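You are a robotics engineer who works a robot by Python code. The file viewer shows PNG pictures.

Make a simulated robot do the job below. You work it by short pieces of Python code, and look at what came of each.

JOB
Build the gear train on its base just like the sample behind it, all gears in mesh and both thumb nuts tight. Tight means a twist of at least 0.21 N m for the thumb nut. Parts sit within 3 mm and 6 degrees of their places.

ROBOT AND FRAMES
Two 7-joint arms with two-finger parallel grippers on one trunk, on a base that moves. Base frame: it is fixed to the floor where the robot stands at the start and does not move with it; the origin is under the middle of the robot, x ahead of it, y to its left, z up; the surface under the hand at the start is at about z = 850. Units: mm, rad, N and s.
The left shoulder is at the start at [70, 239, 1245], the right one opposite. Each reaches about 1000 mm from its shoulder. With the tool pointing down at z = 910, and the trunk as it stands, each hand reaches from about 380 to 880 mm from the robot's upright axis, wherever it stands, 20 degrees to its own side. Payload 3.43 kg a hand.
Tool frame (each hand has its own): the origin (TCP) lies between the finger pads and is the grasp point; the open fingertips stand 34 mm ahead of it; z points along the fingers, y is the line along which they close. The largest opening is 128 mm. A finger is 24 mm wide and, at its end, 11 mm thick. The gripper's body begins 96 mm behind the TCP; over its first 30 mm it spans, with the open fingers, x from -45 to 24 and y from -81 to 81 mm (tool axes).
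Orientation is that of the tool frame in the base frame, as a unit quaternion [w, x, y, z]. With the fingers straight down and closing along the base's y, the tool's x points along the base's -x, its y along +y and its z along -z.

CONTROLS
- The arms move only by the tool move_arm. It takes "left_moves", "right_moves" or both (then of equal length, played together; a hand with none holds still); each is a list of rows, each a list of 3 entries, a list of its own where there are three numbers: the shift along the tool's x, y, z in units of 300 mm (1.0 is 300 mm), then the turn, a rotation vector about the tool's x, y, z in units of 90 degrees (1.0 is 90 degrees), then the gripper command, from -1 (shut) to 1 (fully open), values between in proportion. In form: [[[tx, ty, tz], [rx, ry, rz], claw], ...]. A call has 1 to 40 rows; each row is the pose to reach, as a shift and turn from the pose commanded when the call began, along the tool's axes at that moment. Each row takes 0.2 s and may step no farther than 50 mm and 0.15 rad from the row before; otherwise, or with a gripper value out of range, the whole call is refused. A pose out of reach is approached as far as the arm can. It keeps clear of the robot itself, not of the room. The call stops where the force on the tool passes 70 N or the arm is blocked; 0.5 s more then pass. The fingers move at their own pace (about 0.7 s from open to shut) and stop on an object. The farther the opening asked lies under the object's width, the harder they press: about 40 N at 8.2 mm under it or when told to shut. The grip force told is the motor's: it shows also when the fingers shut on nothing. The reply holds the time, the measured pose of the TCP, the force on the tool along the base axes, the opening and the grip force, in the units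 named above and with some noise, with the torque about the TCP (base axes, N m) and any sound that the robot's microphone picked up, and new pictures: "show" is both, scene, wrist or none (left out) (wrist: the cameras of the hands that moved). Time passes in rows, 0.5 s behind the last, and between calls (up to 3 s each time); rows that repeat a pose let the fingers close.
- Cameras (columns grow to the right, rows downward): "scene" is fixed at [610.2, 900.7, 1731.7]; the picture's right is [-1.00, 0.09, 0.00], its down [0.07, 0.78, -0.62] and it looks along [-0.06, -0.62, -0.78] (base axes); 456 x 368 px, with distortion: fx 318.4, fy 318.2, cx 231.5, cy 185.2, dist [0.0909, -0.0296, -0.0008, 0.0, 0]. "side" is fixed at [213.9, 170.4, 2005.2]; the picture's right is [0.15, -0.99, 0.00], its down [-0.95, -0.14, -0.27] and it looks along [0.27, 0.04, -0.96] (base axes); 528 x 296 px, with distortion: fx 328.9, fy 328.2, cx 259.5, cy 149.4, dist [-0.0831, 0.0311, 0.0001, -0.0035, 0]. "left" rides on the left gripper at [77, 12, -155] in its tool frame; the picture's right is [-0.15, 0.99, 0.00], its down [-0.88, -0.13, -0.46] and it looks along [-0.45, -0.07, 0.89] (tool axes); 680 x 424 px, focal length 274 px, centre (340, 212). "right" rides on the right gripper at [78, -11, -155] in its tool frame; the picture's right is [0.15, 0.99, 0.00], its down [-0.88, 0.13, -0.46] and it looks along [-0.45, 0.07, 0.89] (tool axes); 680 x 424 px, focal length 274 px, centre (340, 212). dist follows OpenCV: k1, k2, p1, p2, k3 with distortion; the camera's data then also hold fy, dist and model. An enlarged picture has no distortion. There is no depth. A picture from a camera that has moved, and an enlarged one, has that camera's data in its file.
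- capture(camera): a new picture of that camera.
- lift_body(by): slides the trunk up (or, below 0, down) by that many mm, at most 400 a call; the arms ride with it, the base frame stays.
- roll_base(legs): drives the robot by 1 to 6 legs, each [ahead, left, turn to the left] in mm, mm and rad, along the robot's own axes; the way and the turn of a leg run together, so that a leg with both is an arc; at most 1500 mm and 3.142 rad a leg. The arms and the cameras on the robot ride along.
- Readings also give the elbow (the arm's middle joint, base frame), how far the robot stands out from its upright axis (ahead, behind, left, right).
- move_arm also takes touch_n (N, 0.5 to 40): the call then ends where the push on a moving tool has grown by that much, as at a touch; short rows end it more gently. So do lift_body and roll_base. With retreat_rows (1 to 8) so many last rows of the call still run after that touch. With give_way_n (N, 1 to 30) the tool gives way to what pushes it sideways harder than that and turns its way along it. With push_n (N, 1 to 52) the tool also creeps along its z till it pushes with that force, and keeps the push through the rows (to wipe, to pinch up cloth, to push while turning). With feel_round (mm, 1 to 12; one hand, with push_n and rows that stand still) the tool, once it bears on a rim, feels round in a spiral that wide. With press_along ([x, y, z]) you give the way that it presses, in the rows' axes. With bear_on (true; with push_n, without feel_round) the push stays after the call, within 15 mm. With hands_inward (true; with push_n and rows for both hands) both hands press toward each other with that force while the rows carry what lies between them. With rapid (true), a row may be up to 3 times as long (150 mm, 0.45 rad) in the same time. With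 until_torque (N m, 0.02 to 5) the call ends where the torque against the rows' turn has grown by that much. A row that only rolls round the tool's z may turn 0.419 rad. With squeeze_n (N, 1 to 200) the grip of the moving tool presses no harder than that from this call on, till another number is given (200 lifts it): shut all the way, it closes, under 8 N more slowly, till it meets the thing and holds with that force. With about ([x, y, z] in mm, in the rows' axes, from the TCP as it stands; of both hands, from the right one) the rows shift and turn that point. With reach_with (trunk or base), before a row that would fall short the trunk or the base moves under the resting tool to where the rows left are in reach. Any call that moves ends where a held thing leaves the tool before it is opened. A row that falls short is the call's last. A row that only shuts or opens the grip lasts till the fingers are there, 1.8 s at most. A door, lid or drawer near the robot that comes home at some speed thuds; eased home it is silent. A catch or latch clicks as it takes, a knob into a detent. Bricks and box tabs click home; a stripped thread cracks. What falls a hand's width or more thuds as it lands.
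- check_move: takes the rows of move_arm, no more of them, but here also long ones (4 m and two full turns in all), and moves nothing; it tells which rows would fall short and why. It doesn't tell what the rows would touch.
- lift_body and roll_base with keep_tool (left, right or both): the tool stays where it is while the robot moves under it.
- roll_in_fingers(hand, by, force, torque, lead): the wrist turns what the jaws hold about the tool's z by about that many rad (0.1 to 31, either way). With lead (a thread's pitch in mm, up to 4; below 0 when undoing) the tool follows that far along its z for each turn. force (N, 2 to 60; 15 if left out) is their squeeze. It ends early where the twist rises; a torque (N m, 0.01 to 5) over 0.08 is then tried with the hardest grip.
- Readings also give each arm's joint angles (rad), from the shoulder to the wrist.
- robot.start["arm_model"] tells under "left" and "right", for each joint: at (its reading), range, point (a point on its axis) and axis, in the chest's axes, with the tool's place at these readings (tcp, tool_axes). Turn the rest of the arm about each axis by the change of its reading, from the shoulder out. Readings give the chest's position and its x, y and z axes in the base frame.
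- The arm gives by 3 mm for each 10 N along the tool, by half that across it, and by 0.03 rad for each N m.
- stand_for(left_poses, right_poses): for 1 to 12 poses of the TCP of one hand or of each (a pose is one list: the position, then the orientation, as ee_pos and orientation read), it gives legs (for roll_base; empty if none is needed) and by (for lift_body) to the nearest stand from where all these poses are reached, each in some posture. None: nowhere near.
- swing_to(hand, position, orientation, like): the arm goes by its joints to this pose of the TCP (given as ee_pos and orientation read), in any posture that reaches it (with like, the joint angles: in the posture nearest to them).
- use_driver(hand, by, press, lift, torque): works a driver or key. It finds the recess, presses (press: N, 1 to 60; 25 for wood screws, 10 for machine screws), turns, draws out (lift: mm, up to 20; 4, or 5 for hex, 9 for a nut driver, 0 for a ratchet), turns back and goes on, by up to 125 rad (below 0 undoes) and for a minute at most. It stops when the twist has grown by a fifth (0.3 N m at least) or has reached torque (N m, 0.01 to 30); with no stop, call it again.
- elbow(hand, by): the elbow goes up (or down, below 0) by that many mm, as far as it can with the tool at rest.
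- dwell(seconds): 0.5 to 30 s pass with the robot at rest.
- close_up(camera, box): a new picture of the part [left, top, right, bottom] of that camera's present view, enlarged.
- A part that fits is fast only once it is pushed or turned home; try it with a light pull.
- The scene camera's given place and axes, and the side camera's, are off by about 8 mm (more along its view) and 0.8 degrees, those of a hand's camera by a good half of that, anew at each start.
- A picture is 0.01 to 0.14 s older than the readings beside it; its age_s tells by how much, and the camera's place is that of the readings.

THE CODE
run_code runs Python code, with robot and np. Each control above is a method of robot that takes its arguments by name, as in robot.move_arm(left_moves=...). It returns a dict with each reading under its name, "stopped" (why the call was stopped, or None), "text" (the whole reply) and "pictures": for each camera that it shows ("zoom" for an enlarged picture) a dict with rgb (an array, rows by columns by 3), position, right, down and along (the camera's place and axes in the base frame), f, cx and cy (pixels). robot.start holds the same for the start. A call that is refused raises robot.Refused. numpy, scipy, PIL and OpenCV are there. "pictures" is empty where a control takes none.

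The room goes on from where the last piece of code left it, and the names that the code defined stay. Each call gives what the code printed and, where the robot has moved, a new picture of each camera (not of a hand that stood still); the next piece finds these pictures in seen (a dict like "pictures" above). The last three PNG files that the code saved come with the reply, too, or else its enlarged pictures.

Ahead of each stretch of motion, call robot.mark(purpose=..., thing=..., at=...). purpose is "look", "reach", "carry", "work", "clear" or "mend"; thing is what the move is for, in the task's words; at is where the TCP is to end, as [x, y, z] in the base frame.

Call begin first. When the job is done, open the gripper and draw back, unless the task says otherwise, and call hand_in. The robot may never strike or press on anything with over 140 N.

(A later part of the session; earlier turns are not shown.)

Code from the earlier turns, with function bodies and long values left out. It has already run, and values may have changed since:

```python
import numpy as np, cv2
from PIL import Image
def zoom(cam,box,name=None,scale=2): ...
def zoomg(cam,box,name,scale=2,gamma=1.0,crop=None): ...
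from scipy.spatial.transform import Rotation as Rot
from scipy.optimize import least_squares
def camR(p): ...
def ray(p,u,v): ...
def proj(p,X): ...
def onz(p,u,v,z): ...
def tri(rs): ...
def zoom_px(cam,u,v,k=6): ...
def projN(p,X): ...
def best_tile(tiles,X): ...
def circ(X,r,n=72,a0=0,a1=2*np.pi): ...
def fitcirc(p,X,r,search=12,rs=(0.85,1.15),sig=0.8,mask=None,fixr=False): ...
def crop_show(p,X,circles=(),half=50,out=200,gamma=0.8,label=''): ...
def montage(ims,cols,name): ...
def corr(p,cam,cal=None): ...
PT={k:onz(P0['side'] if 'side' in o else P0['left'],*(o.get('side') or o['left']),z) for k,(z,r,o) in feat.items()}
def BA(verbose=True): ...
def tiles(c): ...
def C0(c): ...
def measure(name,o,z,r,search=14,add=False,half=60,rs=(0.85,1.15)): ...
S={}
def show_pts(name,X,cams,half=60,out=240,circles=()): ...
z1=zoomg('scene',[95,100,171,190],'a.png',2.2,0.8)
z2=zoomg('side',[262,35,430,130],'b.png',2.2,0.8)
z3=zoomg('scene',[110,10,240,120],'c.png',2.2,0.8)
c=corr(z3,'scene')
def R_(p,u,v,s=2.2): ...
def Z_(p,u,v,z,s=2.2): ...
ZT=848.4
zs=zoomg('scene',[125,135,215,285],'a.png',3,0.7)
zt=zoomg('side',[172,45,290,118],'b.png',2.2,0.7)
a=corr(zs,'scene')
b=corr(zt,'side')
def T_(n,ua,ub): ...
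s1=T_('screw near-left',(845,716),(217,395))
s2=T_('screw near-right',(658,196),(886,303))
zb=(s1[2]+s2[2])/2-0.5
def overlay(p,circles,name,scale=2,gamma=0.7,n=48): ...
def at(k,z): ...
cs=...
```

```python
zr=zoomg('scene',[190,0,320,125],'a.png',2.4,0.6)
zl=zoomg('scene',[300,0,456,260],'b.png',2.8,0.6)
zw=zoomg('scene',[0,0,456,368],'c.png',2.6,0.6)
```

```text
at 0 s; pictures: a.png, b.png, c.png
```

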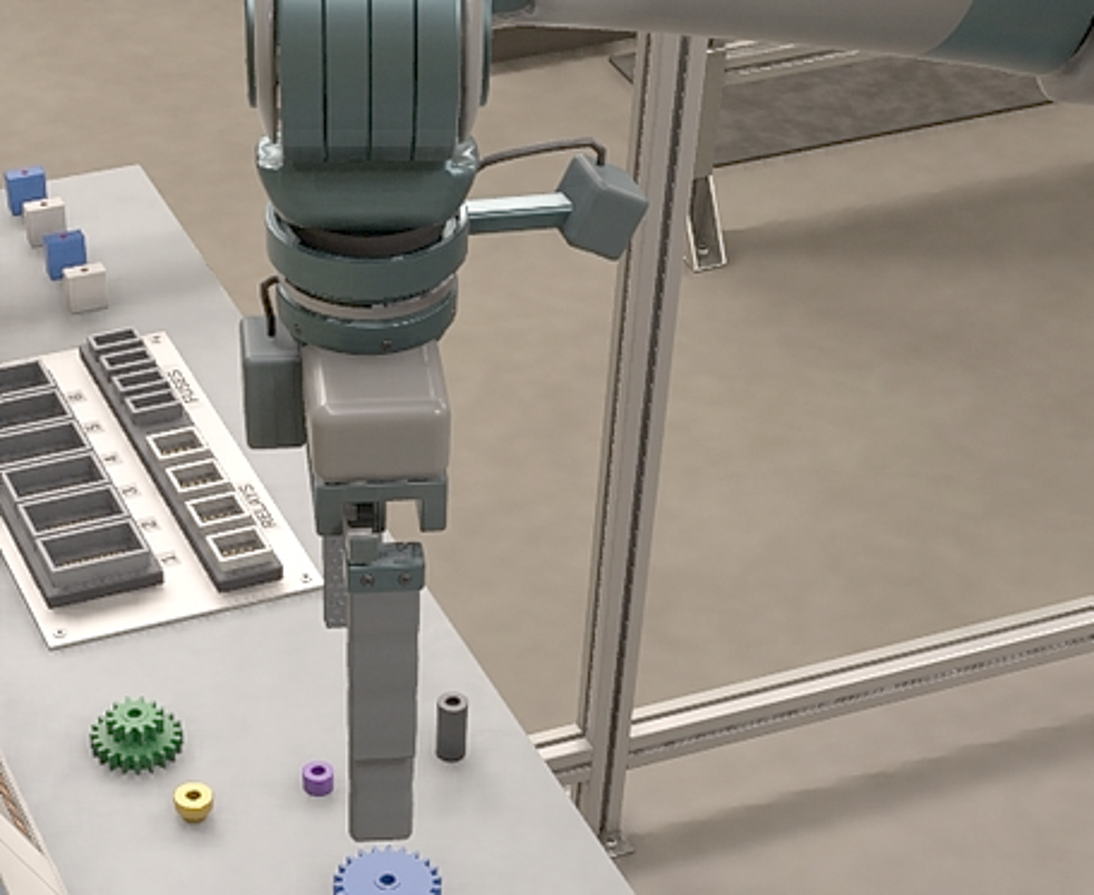

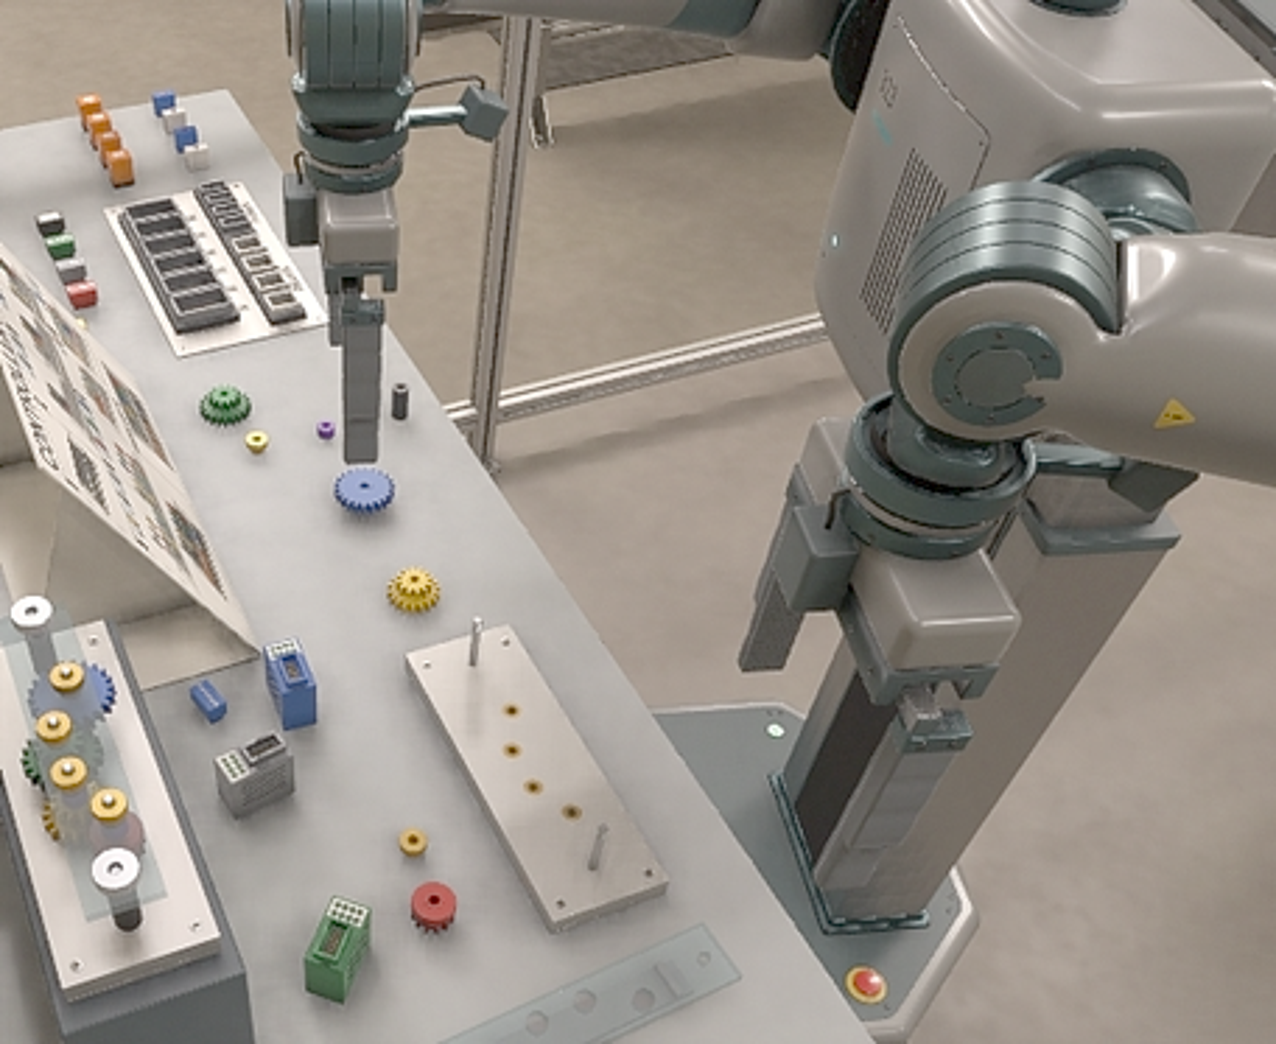

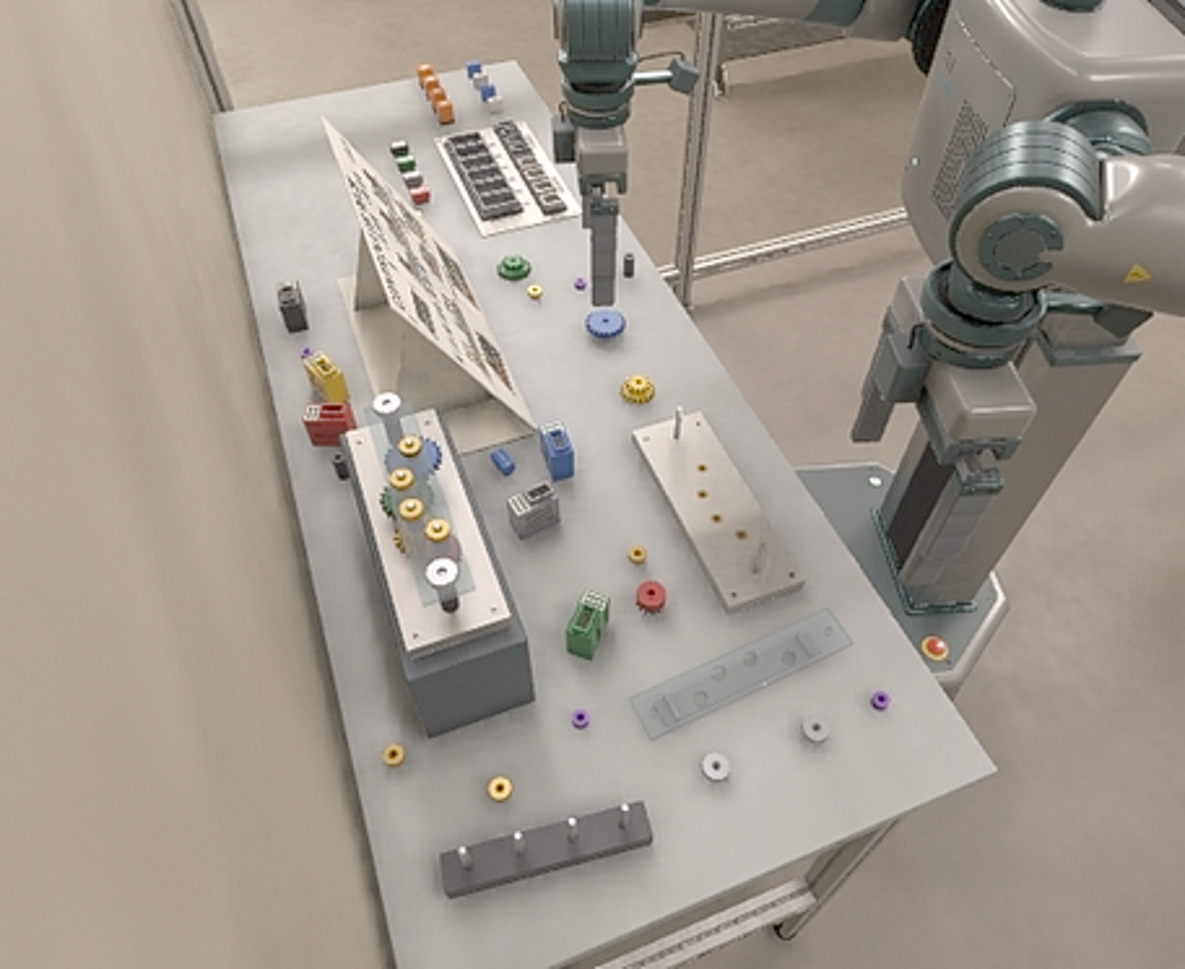

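```python
zw2=zoomg('side',[0,0,528,296],'a.png',2.6,0.55)
zw3=zoomg('left',[0,0,680,424],'b.png',2,0.55)
zw4=zoomg('right',[0,0,680,424],'c.png',2,0.55)
TH=np.radians(16.6); nU=np.array([np.cos(TH),np.sin(TH),0]); nV=np.array([-np.sin(TH),np.cos(TH),0])
def UV(X): X=np.array(X,float); return np.array([X@nU,X@nV,X[2]])
def XY(u,v,z): return u*nU+v*nV+np.array([0,0,z])
p=corr(zw,'scene')
for uv in [(215,115),(517,60),(997,769),(397,968),(540,968)]: print(UV(onz(p,uv[0]/2.6,uv[1]/2.6,ZT)))
print(UV(onz(p,785/2.6,935/2.6,0)),UV(onz(p,685/2.6,310/2.6,0)))
print(np.degrees(np.arctan2(*(PT['studL']-PT['studR'])[[0,1]])))
```

```text
[  962.07 -1075.84   848.4 ]
[  341.6  -1078.07   848.4 ]
[345.39 549.5  848.4 ]
[967.88 502.11 848.4 ]
[847.2 549.3 848.4]
[413.9  524.46   0.  ] [ -137.89 -1100.01     0.  ]
-16.59182618227667
at 0 s; pictures: a.png, b.png, c.png
```

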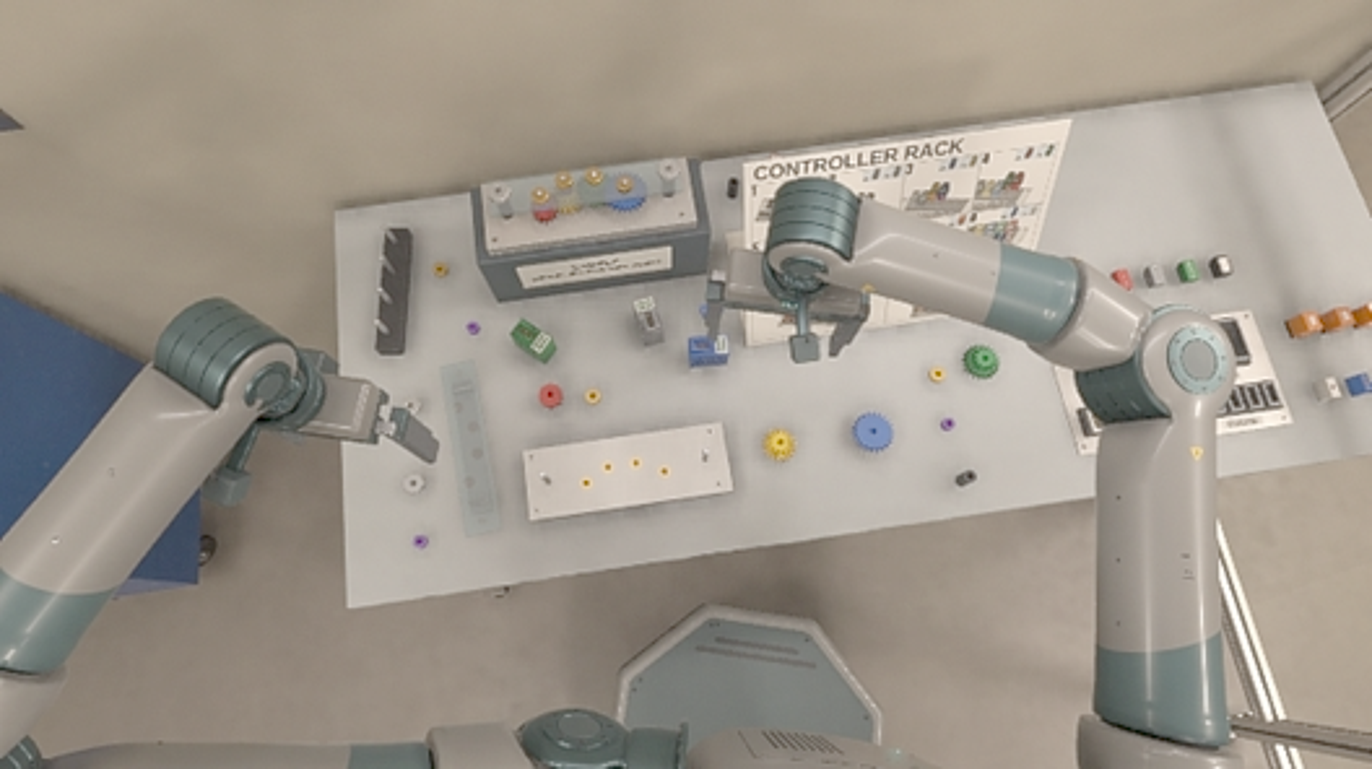

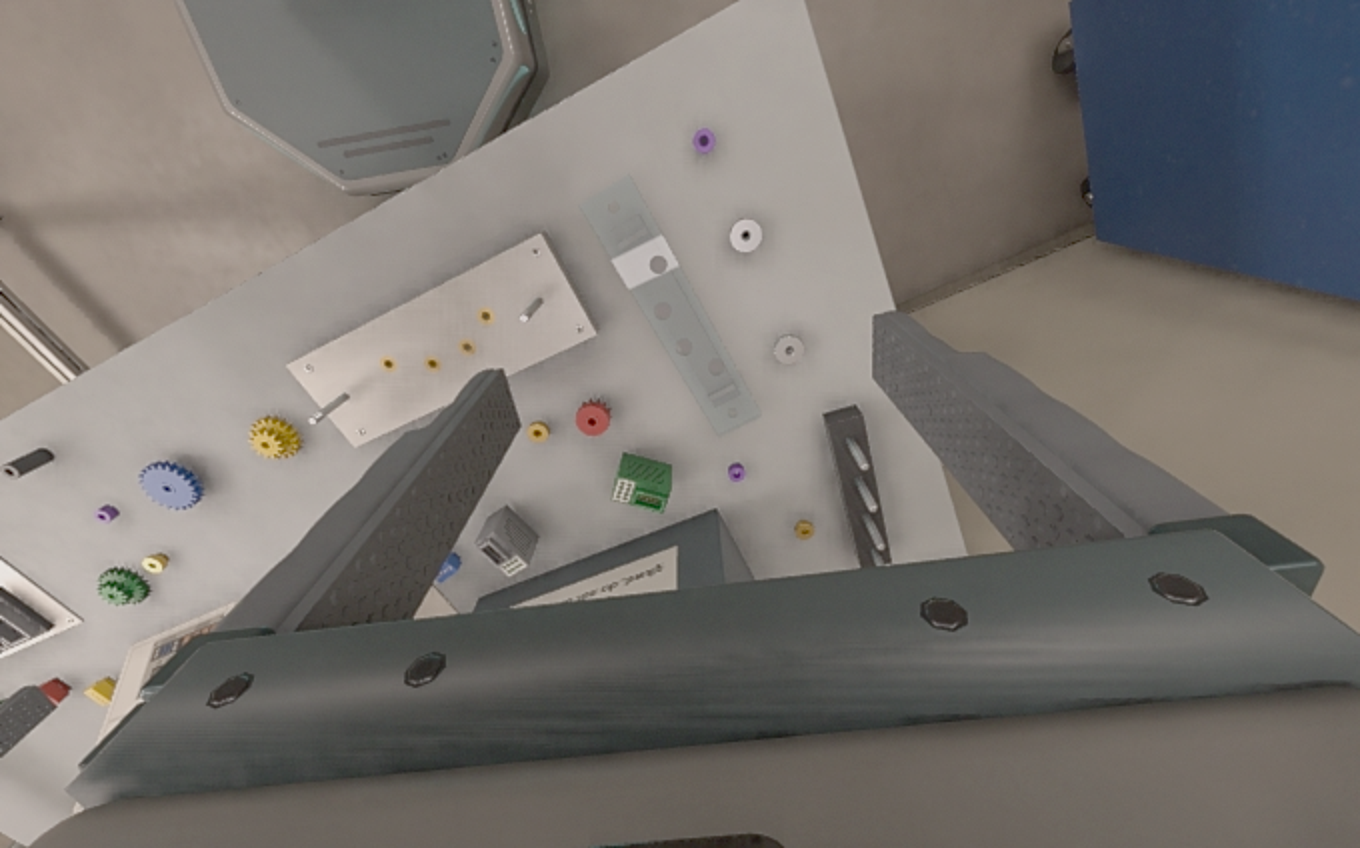

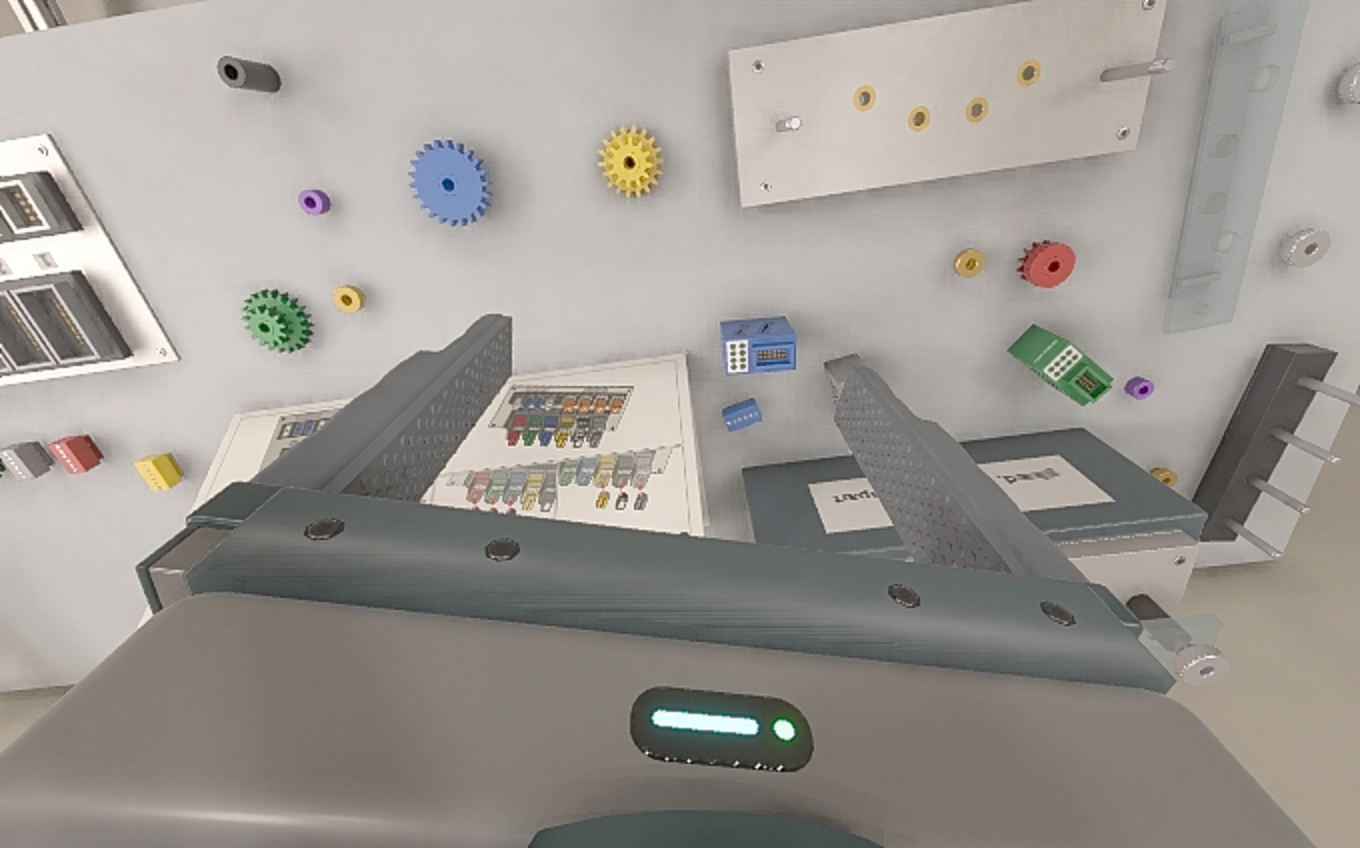

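```python
p=corr(zw3,'left')
for uv in [(897,306),(1092,226),(910,315),(1096,238)]: print(UV(onz(p,uv[0]/2,uv[1]/2,0)))
print('cart',UV(onz(p,1062/2,70/2,0)))
for k in PT: print(k,UV(PT[k]))
# rectified top views of the clear plate
def rect(c,u0,u1,v0,v1,z,res=4,tl=None):
    uu,vv=np.meshgrid(np.arange(u1,u0,-1/res),np.arange(v1,v0,-1/res),indexing='ij')
    X=uu[...,None]*nU+vv[...,None]*nV+np.array([0,0,z]); out=np.zeros(uu.shape+(3,),np.uint8); bm=np.full(uu.shape,-1.)
    for p in (tl or tiles(c)):
        q=projN(p,X.reshape(-1,3)).reshape(uu.shape+(2,)); H,W=p['rgb'].shape[:2]
        m=np.minimum(np.minimum(q[...,0],W-q[...,0]),np.minimum(q[...,1],H-q[...,1]))
        if m.max()<0: continue
        im=cv2.remap(p['rgb'],(q[...,0]-.5).astype(np.float32),(q[...,1]-.5).astype(np.float32),cv2.INTER_CUBIC)
        s=m>np.maximum(bm,0); out[s]=im[s]; bm[s]=m[s]
    return out
def stretch(a):
    lo,hi=np.percentile(a,1),np.percentile(a,99.5); return np.clip((a.astype(float)-lo)/(hi-lo)*255,0,255).astype(np.uint8)
ims=[stretch(rect(c,400,690,310,385,862,res=3.5)) for c in ['side','scene','left','right']]
Image.fromarray(np.hstack(ims)).save('a.png')
```

```text
[972.97 764.38   0.  ]
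[ 980.24 1231.31    0.  ]
[1009.65  788.24    0.  ]
[1012.75 1236.82    0.  ]
cart [ 626.72 1210.02    0.  ]
h1 [466.26 199.83 868.56]
h2 [483.97 166.52 868.57]
h3 [483.99 126.25 868.57]
h4 [465.89  87.45 868.58]
purpA [ 476.98 -332.89  860.36]
purpB [730.63 343.62 860.37]
purpC [419.74 442.33 860.36]
bushA [ 552.32 -334.06  863.81]
bushB [593.82 175.49 863.82]
bushC [832.77 385.56 863.81]
tubeA [ 392.48 -337.91  879.04]
nutA [503.3  445.62 863.01]
nutB [619.44 443.99 863.01]
red [602.8  236.66 871.4 ]
studL [475.09 252.66 924.22]
studR [475.06  27.87 924.95]
sh1 [881.13 448.13 925.63]
sh2 [831.68 454.29 926.94]
sh3 [781.63 460.31 927.11]
sh4 [731.73 466.33 927.03]
tubeB [901.08 -85.89 885.06]
yellow [483.6  -83.41 872.42]
blue [ 479.46 -218.9   872.36]
green [ 563.65 -405.6   872.46]
at 0 s; pictures: a.png
```

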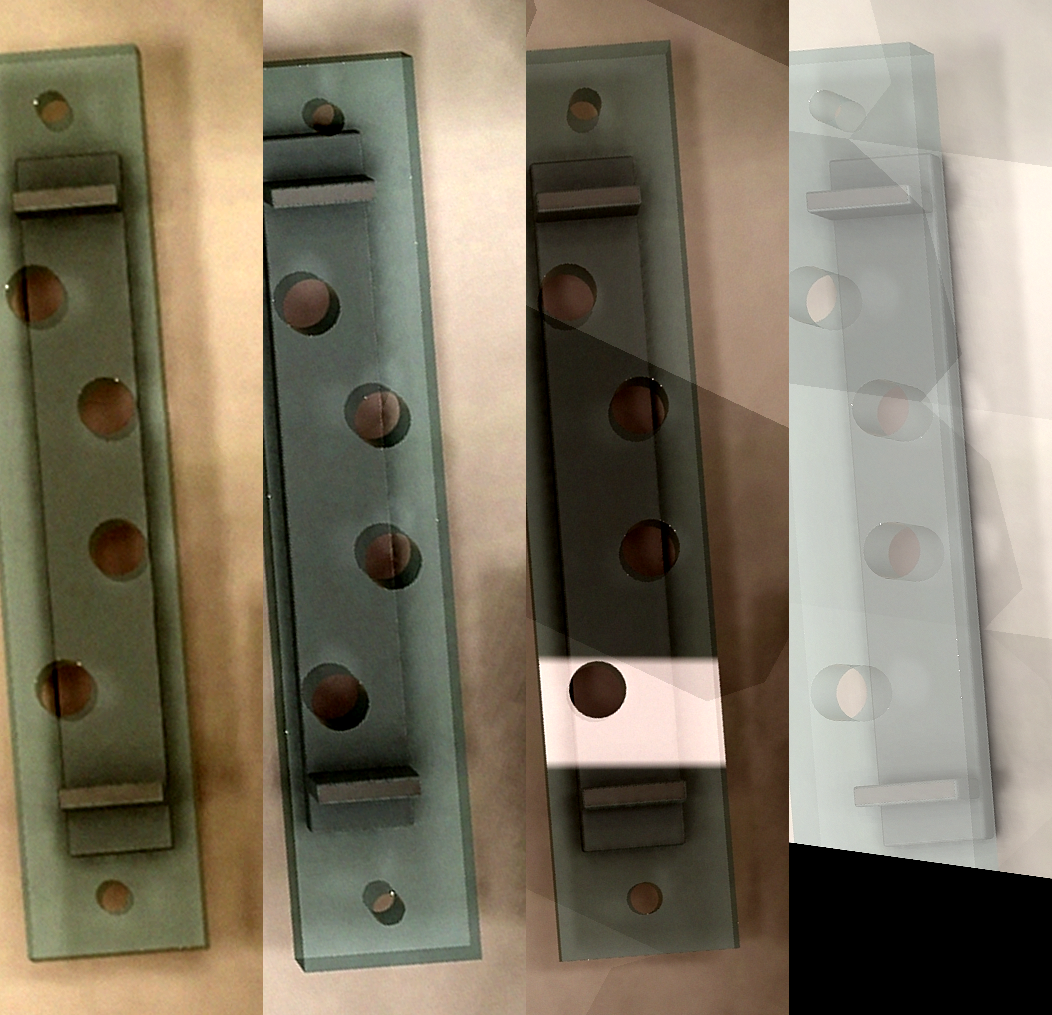

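```python
q1=zoomg('scene',[230,290,356,368],'a.png',2.4,0.55)
q2=zoomg('left',[440,100,560,175],'b.png',1.8,0.55)
q3=zoomg('side',[268,62,360,145],'c.png',2.4,0.55)
```

```text
at 0 s; pictures: a.png, b.png, c.png
```

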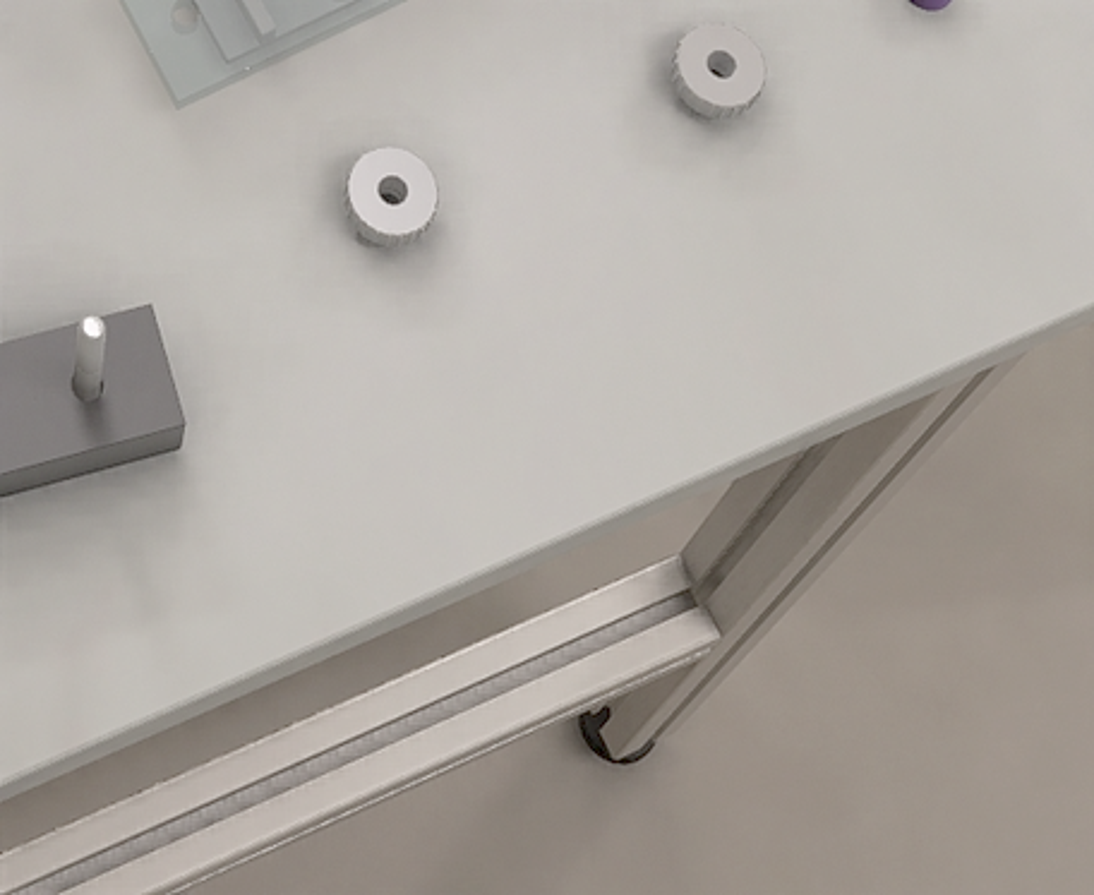

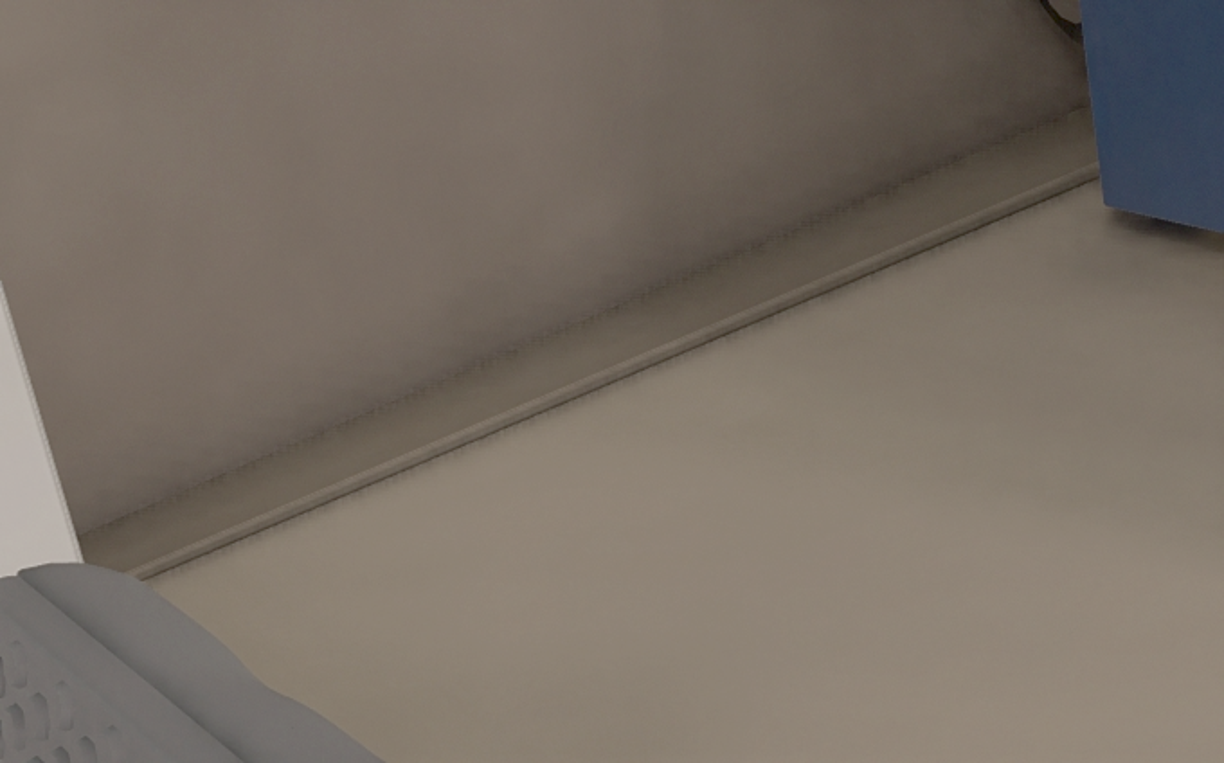

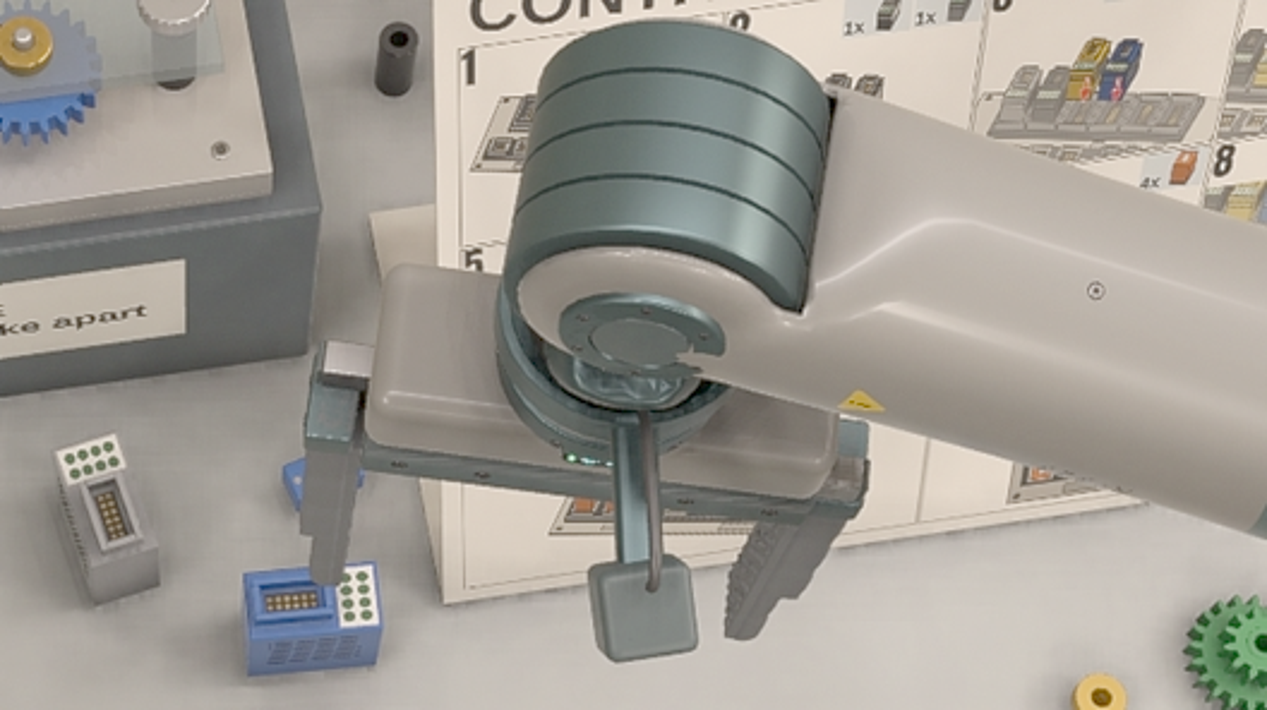

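```python
p=corr(q2,'left')
for uv in [(80,536),(640,295),(1085,105)]: print('skirt foot',UV(onz(p,uv[0]/1.8,uv[1]/1.8,0)))
for z in (60,80,100):
    print(z,[UV(onz(p,u/1.8,v/1.8,z))[0].round(1) for u,v in [(640,354),(640,364)]])
def qR(q): return Rot.from_quat([q[1],q[2],q[3],q[0]]).as_matrix()
def Rq(R):
    q=Rot.from_matrix(R).as_quat(); return [float(q[3]),float(q[0]),float(q[1]),float(q[2])]
st=robot.start
Tp=np.array(st['right_ee_pos']);TR=qR(st['right_orientation'])
HB={'body':((-24,24),(-75,75),(-150,-96)),'side':((-45,-24),(-22,22),(-160,-115)),'cam':((62,105),(-26,6),(-192,-150)),'flange':((-37,37),(-37,37),(-200,-150)),'wrist':((-45,45),(-45,45),(-281,-191)),'fing':((-12,12),(64,82),(-80,34))}
def drawboxes(p,boxes,Tp,TR,scale,name):
    im=cv2.resize((255*(p['rgb']/255.)**.6).astype(np.uint8),None,fx=scale,fy=scale,interpolation=cv2.INTER_CUBIC)
    for k,b in boxes.items():
        C=np.array([[x,y,z] for x in b[0] for y in b[1] for z in b[2]],float); q=projN(p,C@TR.T+Tp)*scale
        for i in range(8):
            for j in (1,2,4):
                if i&j==0: cv2.line(im,tuple(int(t) for t in q[i]),tuple(int(t) for t in q[i|j]),(255,0,0) if k!='wrist' else (0,0,255),1,cv2.LINE_AA)
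    Image.fromarray(im).save(name)
drawboxes(corr(q3,'side'),HB,Tp,TR,2.4,'a.png');drawboxes(corr(zr,'scene'),HB,Tp,TR,2.4,'b.png')
```

```text
skirt foot [969.64 761.24   0.  ]
skirt foot [ 968.65 1033.16    0.  ]
skirt foot [ 968.61 1234.72    0.  ]
60 [np.float64(971.2), np.float64(975.8)]
80 [np.float64(962.7), np.float64(967.2)]
100 [np.float64(954.2), np.float64(958.7)]
at 0 s; pictures: a.png, b.png
```

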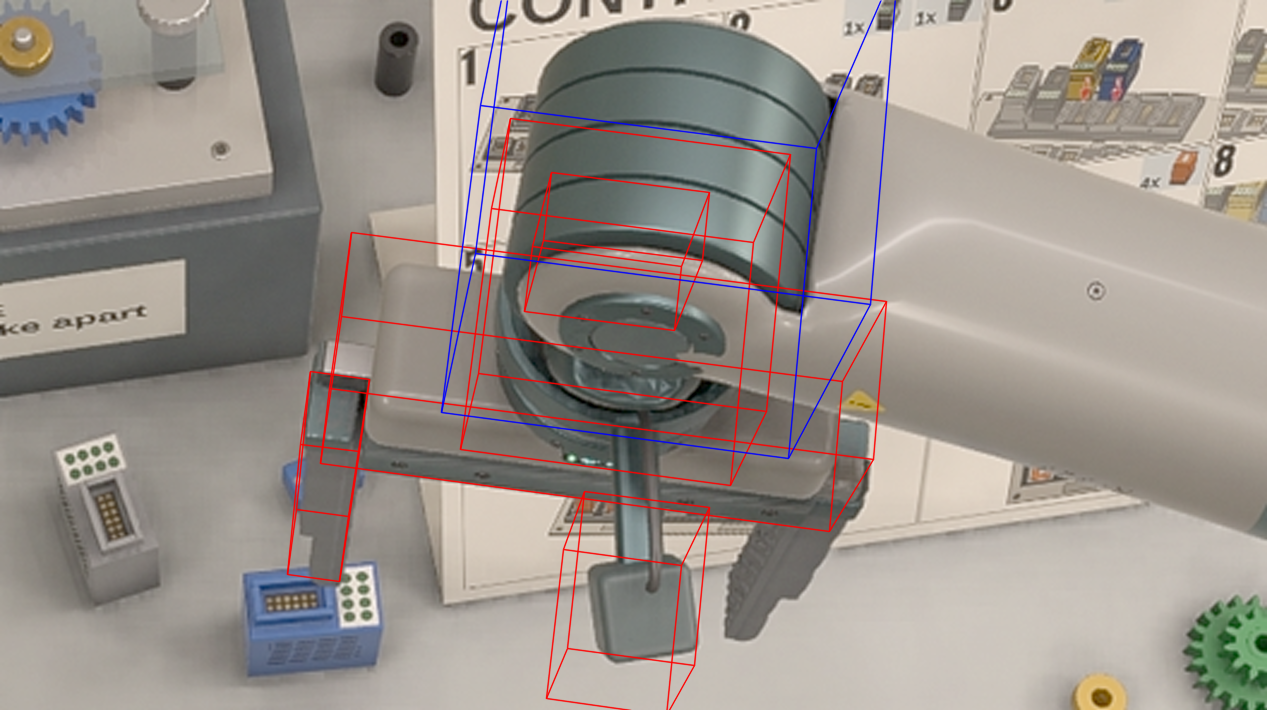

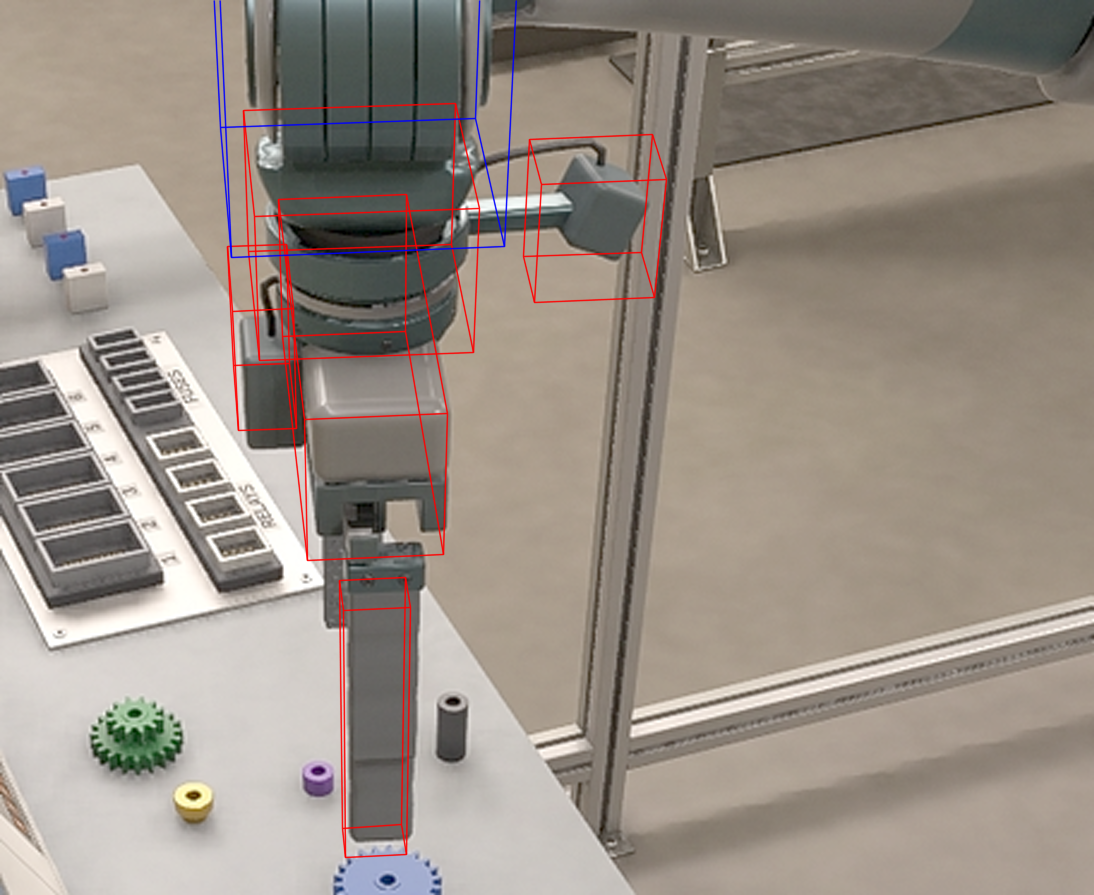

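```python
AM=robot.start['arm_model']
def fk(hand,q,links=False):
    m=AM[hand]; R=np.eye(3); t=np.zeros(3); pts=[]; axs=[]
    for i in range(7):
        a=np.array(m['axis'][i],float);a/=np.linalg.norm(a); p=np.array(m['point'][i],float)
        pts.append(R@p+t); axs.append(R@a)
        Ri=Rot.from_rotvec(a*(q[i]-m['at'][i])).as_matrix()
        t=t+R@(p-Ri@p); R=R@Ri
    P=R@np.array(m['tcp'])+t; T=R@np.array(m['tool_axes']).T
    return (P,T,np.array(pts),np.array(axs)) if links else (P,T)
def Rdown(yaw):
    """tool z down; tool x (camera side) points along table angle yaw (deg; 0=+u, 90=+v)"""
    a=np.radians(yaw)+TH; x=np.array([np.cos(a),np.sin(a),0]); z=np.array([0,0,-1.]); return np.stack([x,np.cross(z,x),z],1)
def chest(u0,v0,head,zc): 
    return XY(u0,v0,zc),Rot.from_euler('z',np.radians(head)+TH).as_matrix()
def ik(hand,P,R,ch,q0,swivel=None,wq=0.02):
    cp,cR=ch; Pl=cR.T@(P-cp); Rl=cR.T@R; lo,hi=np.array(AM[hand]['range']).T
    def res(q):
        p,T,pts,_=fk(hand,q,True)
        r=list((p-Pl)/10)+list(Rot.from_matrix(T@Rl.T).as_rotvec()*20)+list(wq*(q-q0))
        if swivel is not None: r.append((pts[3][2]+cp[2]-swivel)/400)
        return r
    o=least_squares(res,np.clip(q0,lo+.01,hi-.01),bounds=(lo,hi))
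    p,T,pts,_=fk(hand,o.x,True)
    return o.x,np.linalg.norm(p-Pl)+200*np.linalg.norm(Rot.from_matrix(T@Rl.T).as_rotvec()),pts@cR.T+cp
qL0=np.array(st['left_joint angles']);qR0=np.array(st['right_joint angles'])
print(fk('right',qR0)[0]+st['chest position'],st['right_ee_pos'])
for u0,v0,zc in [(150,50,1400),(190,50,1350),(190,50,1440),(190,0,1400)]:
    ch=chest(u0,v0,0,zc); print('stand',u0,v0,zc)
    for hand,name,P,yaws in [('right','purpD',XY(907,-326,884),[180,150,210]),('right','tubeB',XY(901,-86,900),[180,200,230]),('right','h2',XY(484,166,920),[180,270,90]),('right','studL',XY(475,252,930),[180,270]),('right','tubeA',XY(392,-338,895),[180,270]),
       ('left','sh1',XY(881,448,935),[180,90]),('left','bushD',XY(926,311,888),[180,130]),('left','h4',XY(466,87,940),[180,90,270]),('left','purpC',XY(420,442,885),[180,90])]:
        for yw in yaws:
            q,e,pts=ik(hand,P,Rdown(yw),ch,qR0 if hand=='right' else qL0,swivel=1700 if name in('purpD','tubeB') else None)
            print(' ',hand,name,yw,q,round(e,1),'elbow',UV(pts[3]).round())
```

```text
1.28  0.4  -1.98  0.56 -1.27  1.07 -3.  ] 3.8 elbow [ 601. -333. 1272.]
  right purpD 150 [ 1.38  0.31 -2.57  0.52 -0.65  0.95 -2.62] 1.2 elbow [ 617. -305. 1295.]
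  right purpD 210 [ 1.37  0.53 -2.1   0.99 -1.56  0.88 -3.  ] 60.5 elbow [ 590. -383. 1309.]
  right tubeB 180 [ 1.46  0.03 -2.57  0.71 -0.76  0.9  -2.7 ] 0.7 elbow [ 640. -185. 1327.]
  right tubeB 200 [ 1.44  0.05 -2.46  0.71 -0.9   0.93 -3.  ] 1.4 elbow [ 639. -195. 1321.]
  right tubeB 230 [ 1.42  0.21 -2.15  1.05 -1.56  0.91 -3.  ] 53.0 elbow [ 633. -256. 1320.]
  right h2 180 [ 1.06 -0.01 -1.8   1.88 -2.12  1.53 -1.18] 0.0 elbow [ 586. -155. 1185.]
  right h2 270 [ 1.26 -0.08 -2.    1.88 -2.    1.3  -2.63] 0.0 elbow [ 616. -128. 1258.]
  right h2 90 [ 0.75  0.01 -1.49  1.88 -2.35  1.84  0.15] 0.0 elbow [ 511. -164. 1089.]
  right studL 180 [ 1.09 -0.22 -1.81  1.67 -2.05  1.5  -1.17] 0.0 elbow [ 578.  -68. 1204.]
  right studL 270 [ 1.25 -0.27 -1.96  1.67 -1.92  1.32 -2.66] 0.0 elbow [ 597.  -49. 1261.]
  right tubeA 180 [ 0.93  1.36 -1.97  2.39 -2.51  1.06 -1.82] 0.0 elbow [ 304. -605. 1319.]
  right tubeA 270 [ 1.37  1.19 -2.57  2.42 -2.71  1.04 -3.  ] 25.4 elbow [ 384. -583. 1337.]
  left sh1 180 [ 1.02  0.55 -0.98  0.87  1.05 -1.48  0.21] 0.0 elbow [ 549.  489. 1219.]
  left sh1 90 [ 1.05  0.57 -1.08  0.87  1.13 -1.44 -1.34] 0.0 elbow [ 551.  494. 1230.]
  left bushD 180 [ 1.11  0.19 -1.09  0.41  1.04 -1.31  0.18] 0.0 elbow [ 605.  340. 1227.]
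  left bushD 130 [ 1.12  0.19 -1.13  0.41  1.08 -1.3  -0.69] 0.0 elbow [ 606.  341. 1229.]
  left h4 180 [ 0.56  0.34 -1.27  2.27  0.71 -2.01  1.57] 0.0 elbow [ 445.  403. 1056.]
  left h4 90 [ 0.65  0.37 -1.37  2.27  0.77 -1.93  0.09] 0.0 elbow [ 472.  411. 1079.]
  left h4 270 [ 0.46  0.35 -1.16  2.27  0.65 -2.01  3.  ] 16.4 elbow [ 413.  405. 1038.]
  left purpC 180 [-0.22  1.2  -0.54  2.31  0.76 -1.31  0.91] 0.0 elbow [ 206.  680. 1230.]
  left purpC 90 [-0.04  1.28 -0.79  2.31  0.76 -1.23 -0.57] 0.0 elbow [ 234.  690. 1255.]
stand 190 50 1350
  right purpD 180 [ 1.6   0.46 -2.57  1.01 -0.87  0.81 -2.89] 0.4 elbow [ 649. -366. 1336.]
  right purpD 150 [ 1.6   0.46 -2.57  1.01 -0.88  0.81 -2.37] 0.4 elbow [ 649. -366. 1336.]
  right purpD 210 [ 1.46  0.63 -2.07  1.18 -1.55  0.98 -3.  ] 35.8 elbow [ 614. -423. 1294.]
  right tubeB 180 [ 1.65  0.11 -2.57  1.1  -0.89  0.79 -2.48] 0.4 elbow [ 685. -222. 1358.]
  right tubeB 200 [ 1.65  0.11 -2.57  1.1  -0.89  0.79 -2.83] 0.4 elbow [ 685. -222. 1358.]
  right tubeB 230 [ 1.49  0.3  -2.08  1.23 -1.54  1.03 -3.  ] 27.0 elbow [ 671. -291. 1301.]
  right h2 180 [ 1.1  -0.05 -1.77  2.03 -2.07  1.63 -1.03] 0.0 elbow [ 633. -138. 1151.]
  right h2 270 [ 1.3  -0.11 -1.95  2.03 -1.96  1.39 -2.49] 0.0 elbow [ 660. -114. 1228.]
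  right h2 90 [ 0.75 -0.03 -1.48  2.03 -2.31  1.99  0.29] 0.0 elbow [ 550. -145. 1040.]
  right studL 180 [ 1.14 -0.26 -1.78  1.81 -2.    1.59 -1.03] 0.0 elbow [ 622.  -52. 1174.]
  right studL 270 [ 1.3  -0.3  -1.91  1.81 -1.88  1.39 -2.53] 0.0 elbow [ 639.  -36. 1235.]
  right tubeA 180 [ 1.5   1.45 -2.57  2.51 -2.5   1.02 -1.81] 16.2 elbow [ 324. -615. 1317.]
  right tubeA 270 [ 1.38  1.25 -2.57  2.51 -2.67  1.12 -3.  ] 52.2 elbow [ 401. -593. 1294.]
  left sh1 180 [ 0.97  0.68 -0.92  1.2   1.06 -1.62  0.35] 0.0 elbow [ 555.  538. 1171.]
  left sh1 90 [ 1.02  0.71 -1.03  1.2   1.14 -1.57 -1.19] 0.0 elbow [ 557.  545. 1187.]
  left bushD 180 [ 1.03  0.41 -1.03  0.98  1.   -1.53  0.44] 0.0 elbow [ 611.  431. 1157.]
  left bushD 130 [ 1.05  0.42 -1.1   0.97  1.05 -1.5  -0.41] 0.0 elbow [ 614.  435. 1165.]
  left h4 180 [ 0.76  0.32 -1.46  2.43  0.9  -2.01  1.91] 0.0 elbow [ 546.  391. 1052.]
  left h4 90 [ 0.76  0.32 -1.46  2.43  0.9  -2.01  0.34] 0.0 elbow [ 546.  391. 1052.]
  left h4 270 [ 0.42  0.39 -1.12  2.45  0.7  -2.01  3.  ] 58.3 elbow [436. 423. 985.]
  left purpC 180 [-0.36  1.37 -0.5   2.48  0.75 -1.25  1.06] 0.0 elbow [ 249.  704. 1249.]
  left purpC 90 [-0.17  1.42 -0.71  2.48  0.73 -1.21 -0.45] 0.0 elbow [ 266.  707. 1264.]
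stand 190 50 1440
  right purpD 180 [ 1.38  0.39 -2.51  0.75 -0.83  0.8  -3.  ] 1.1 elbow [ 648. -337. 1338.]
  right purpD 150 [ 1.39  0.37 -2.57  0.75 -0.75  0.79 -2.51] 0.6 elbow [ 650. -332. 1341.]
  right purpD 210 [ 1.33  0.55 -2.13  1.03 -1.56  0.83 -3.  ] 45.8 elbow [ 621. -392. 1332.]
  right tubeB 180 [ 1.45  0.06 -2.57  0.88 -0.88  0.77 -2.56] 0.5 elbow [ 679. -202. 1364.]
  right tubeB 200 [ 1.45  0.06 -2.57  0.88 -0.88  0.77 -2.91] 0.5 elbow [ 679. -202. 1364.]
  right tubeB 230 [ 1.38  0.22 -2.19  1.08 -1.55  0.87 -3.  ] 36.0 elbow [ 669. -260. 1341.]
  right h2 180 [ 0.97 -0.03 -1.87  1.87 -2.22  1.53 -1.13] 0.0 elbow [ 603. -149. 1191.]
  right h2 270 [ 1.19 -0.13 -2.09  1.87 -2.09  1.27 -2.53] 0.0 elbow [ 642. -110. 1271.]
  right h2 90 [ 0.64  0.02 -1.54  1.87 -2.47  1.82  0.15] 0.0 elbow [ 514. -166. 1097.]
  right studL 180 [ 1.   -0.24 -1.88  1.67 -2.14  1.49 -1.12] 0.0 elbow [ 595.  -61. 1210.]
  right studL 270 [ 1.18 -0.31 -2.05  1.67 -1.99  1.28 -2.58] 0.0 elbow [ 620.  -34. 1275.]
  right tubeA 180 [ 0.8   1.33 -2.02  2.34 -2.7   1.   -1.71] 0.0 elbow [ 342. -601. 1338.]
  right tubeA 270 [ 1.23  1.2  -2.57  2.35 -2.83  0.94 -3.  ] 5.5 elbow [ 410. -585. 1356.]
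  left sh1 180 [ 0.9   0.61 -0.95  1.03  1.02 -1.45  0.28] 0.0 elbow [ 554.  512. 1229.]
  left sh1 90 [ 0.94  0.64 -1.07  1.03  1.1  -1.4  -1.27] 0.0 elbow [ 558.  519. 1243.]
  left bushD 180 [ 0.98  0.3  -1.06  0.7   0.98 -1.33  0.32] 0.0 elbow [ 612.  388. 1222.]
  left bushD 130 [ 1.    0.31 -1.13  0.7   1.04 -1.31 -0.54] 0.0 elbow [ 614.  391. 1227.]
  left h4 180 [ 0.37  0.34 -1.25  2.27  0.51 -2.01  1.47] 0.0 elbow [ 417.  401. 1060.]
  left h4 90 [ 0.54  0.38 -1.44  2.27  0.63 -1.9   0.08] 0.0 elbow [ 473.  415. 1093.]
  left h4 270 [ 0.35  0.34 -1.22  2.27  0.5  -2.01  3.  ] 3.3 elbow [ 408.  401. 1056.]
  left purpC 180 [-0.37  1.16 -0.54  2.27  0.63 -1.23  0.91] 0.0 elbow [ 216.  674. 1259.]
  left purpC 90 [-0.15  1.26 -0.84  2.27  0.61 -1.14 -0.53] 0.0 elbow [ 256.  687. 1286.]
stand 190 0 1400
  right purpD 180 [ 1.51  0.36 -2.57  0.94 -0.86  0.77 -2.84] 0.4 elbow [ 661. -376. 1347.]
  right purpD 150 [ 1.51  0.36 -2.57  0.94 -0.86  0.77 -2.32] 0.4 elbow [ 661. -376. 1347.]
  right purpD 210 [ 1.36  0.53 -2.05  1.08 -1.55  0.95 -3.  ] 27.4 elbow [ 630. -433. 1307.]
  right tubeB 180 [ 1.53 -0.   -2.57  0.93 -0.87  0.8  -2.48] 0.5 elbow [ 683. -224. 1356.]
  right tubeB 200 [ 1.53 -0.   -2.57  0.93 -0.87  0.8  -2.83] 0.5 elbow [ 683. -224. 1356.]
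  right tubeB 230 [ 1.4   0.17 -2.09  1.08 -1.55  0.99 -3.  ] 27.1 elbow [ 674. -288. 1312.]
  right h2 180 [ 1.04 -0.15 -1.84  1.82 -2.12  1.55 -1.1 ] 0.0 elbow [ 613. -146. 1181.]
  right h2 270 [ 1.23 -0.22 -2.01  1.81 -1.99  1.32 -2.55] 0.0 elbow [ 640. -118. 1252.]
  right h2 90 [ 0.72 -0.11 -1.55  1.82 -2.38  1.85  0.23] 0.0 elbow [ 536. -160. 1085.]
  right studL 180 [ 1.07 -0.36 -1.85  1.58 -2.04  1.49 -1.12] 0.0 elbow [ 594.  -62. 1206.]
  right studL 270 [ 1.2  -0.4  -1.96  1.58 -1.92  1.35 -2.63] 0.0 elbow [ 609.  -47. 1251.]
  right tubeA 180 [ 0.83  1.26 -1.99  2.5  -2.68  1.2  -1.61] 0.0 elbow [ 366. -640. 1281.]
  right tubeA 270 [ 1.21  1.15 -2.47  2.5  -2.76  1.11 -2.97] 0.0 elbow [ 429. -625. 1307.]
  left sh1 180 [ 0.93  0.69 -0.92  1.03  1.06 -1.5   0.21] 0.0 elbow [ 548.  489. 1211.]
  left sh1 90 [ 0.98  0.71 -1.03  1.03  1.13 -1.45 -1.34] 0.0 elbow [ 550.  495. 1224.]
  left bushD 180 [ 0.99  0.41 -1.03  0.82  1.   -1.41  0.31] 0.0 elbow [ 604.  384. 1196.]
  left bushD 130 [ 1.01  0.42 -1.09  0.82  1.06 -1.38 -0.55] 0.0 elbow [ 606.  387. 1202.]
  left h4 180 [ 0.49  0.47 -1.29  2.42  0.68 -2.01  1.59] 0.0 elbow [ 452.  403. 1057.]
  left h4 90 [ 0.55  0.48 -1.35  2.42  0.71 -1.97  0.07] 0.0 elbow [ 469.  408. 1069.]
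  left h4 270 [ 0.37  0.47 -1.15  2.42  0.61 -2.01  3.  ] 16.1 elbow [ 412.  406. 1038.]
  left purpC 180 [-0.42  1.42 -0.54  2.29  0.73 -1.02  0.98] 0.0 elbow [ 250.  658. 1318.]
  left purpC 90 [-0.24  1.45 -0.74  2.29  0.72 -0.99 -0.55] 0.0 elbow [ 262.  660. 1326.]
at 0 s; pictures: none, as the robot has not moved
```

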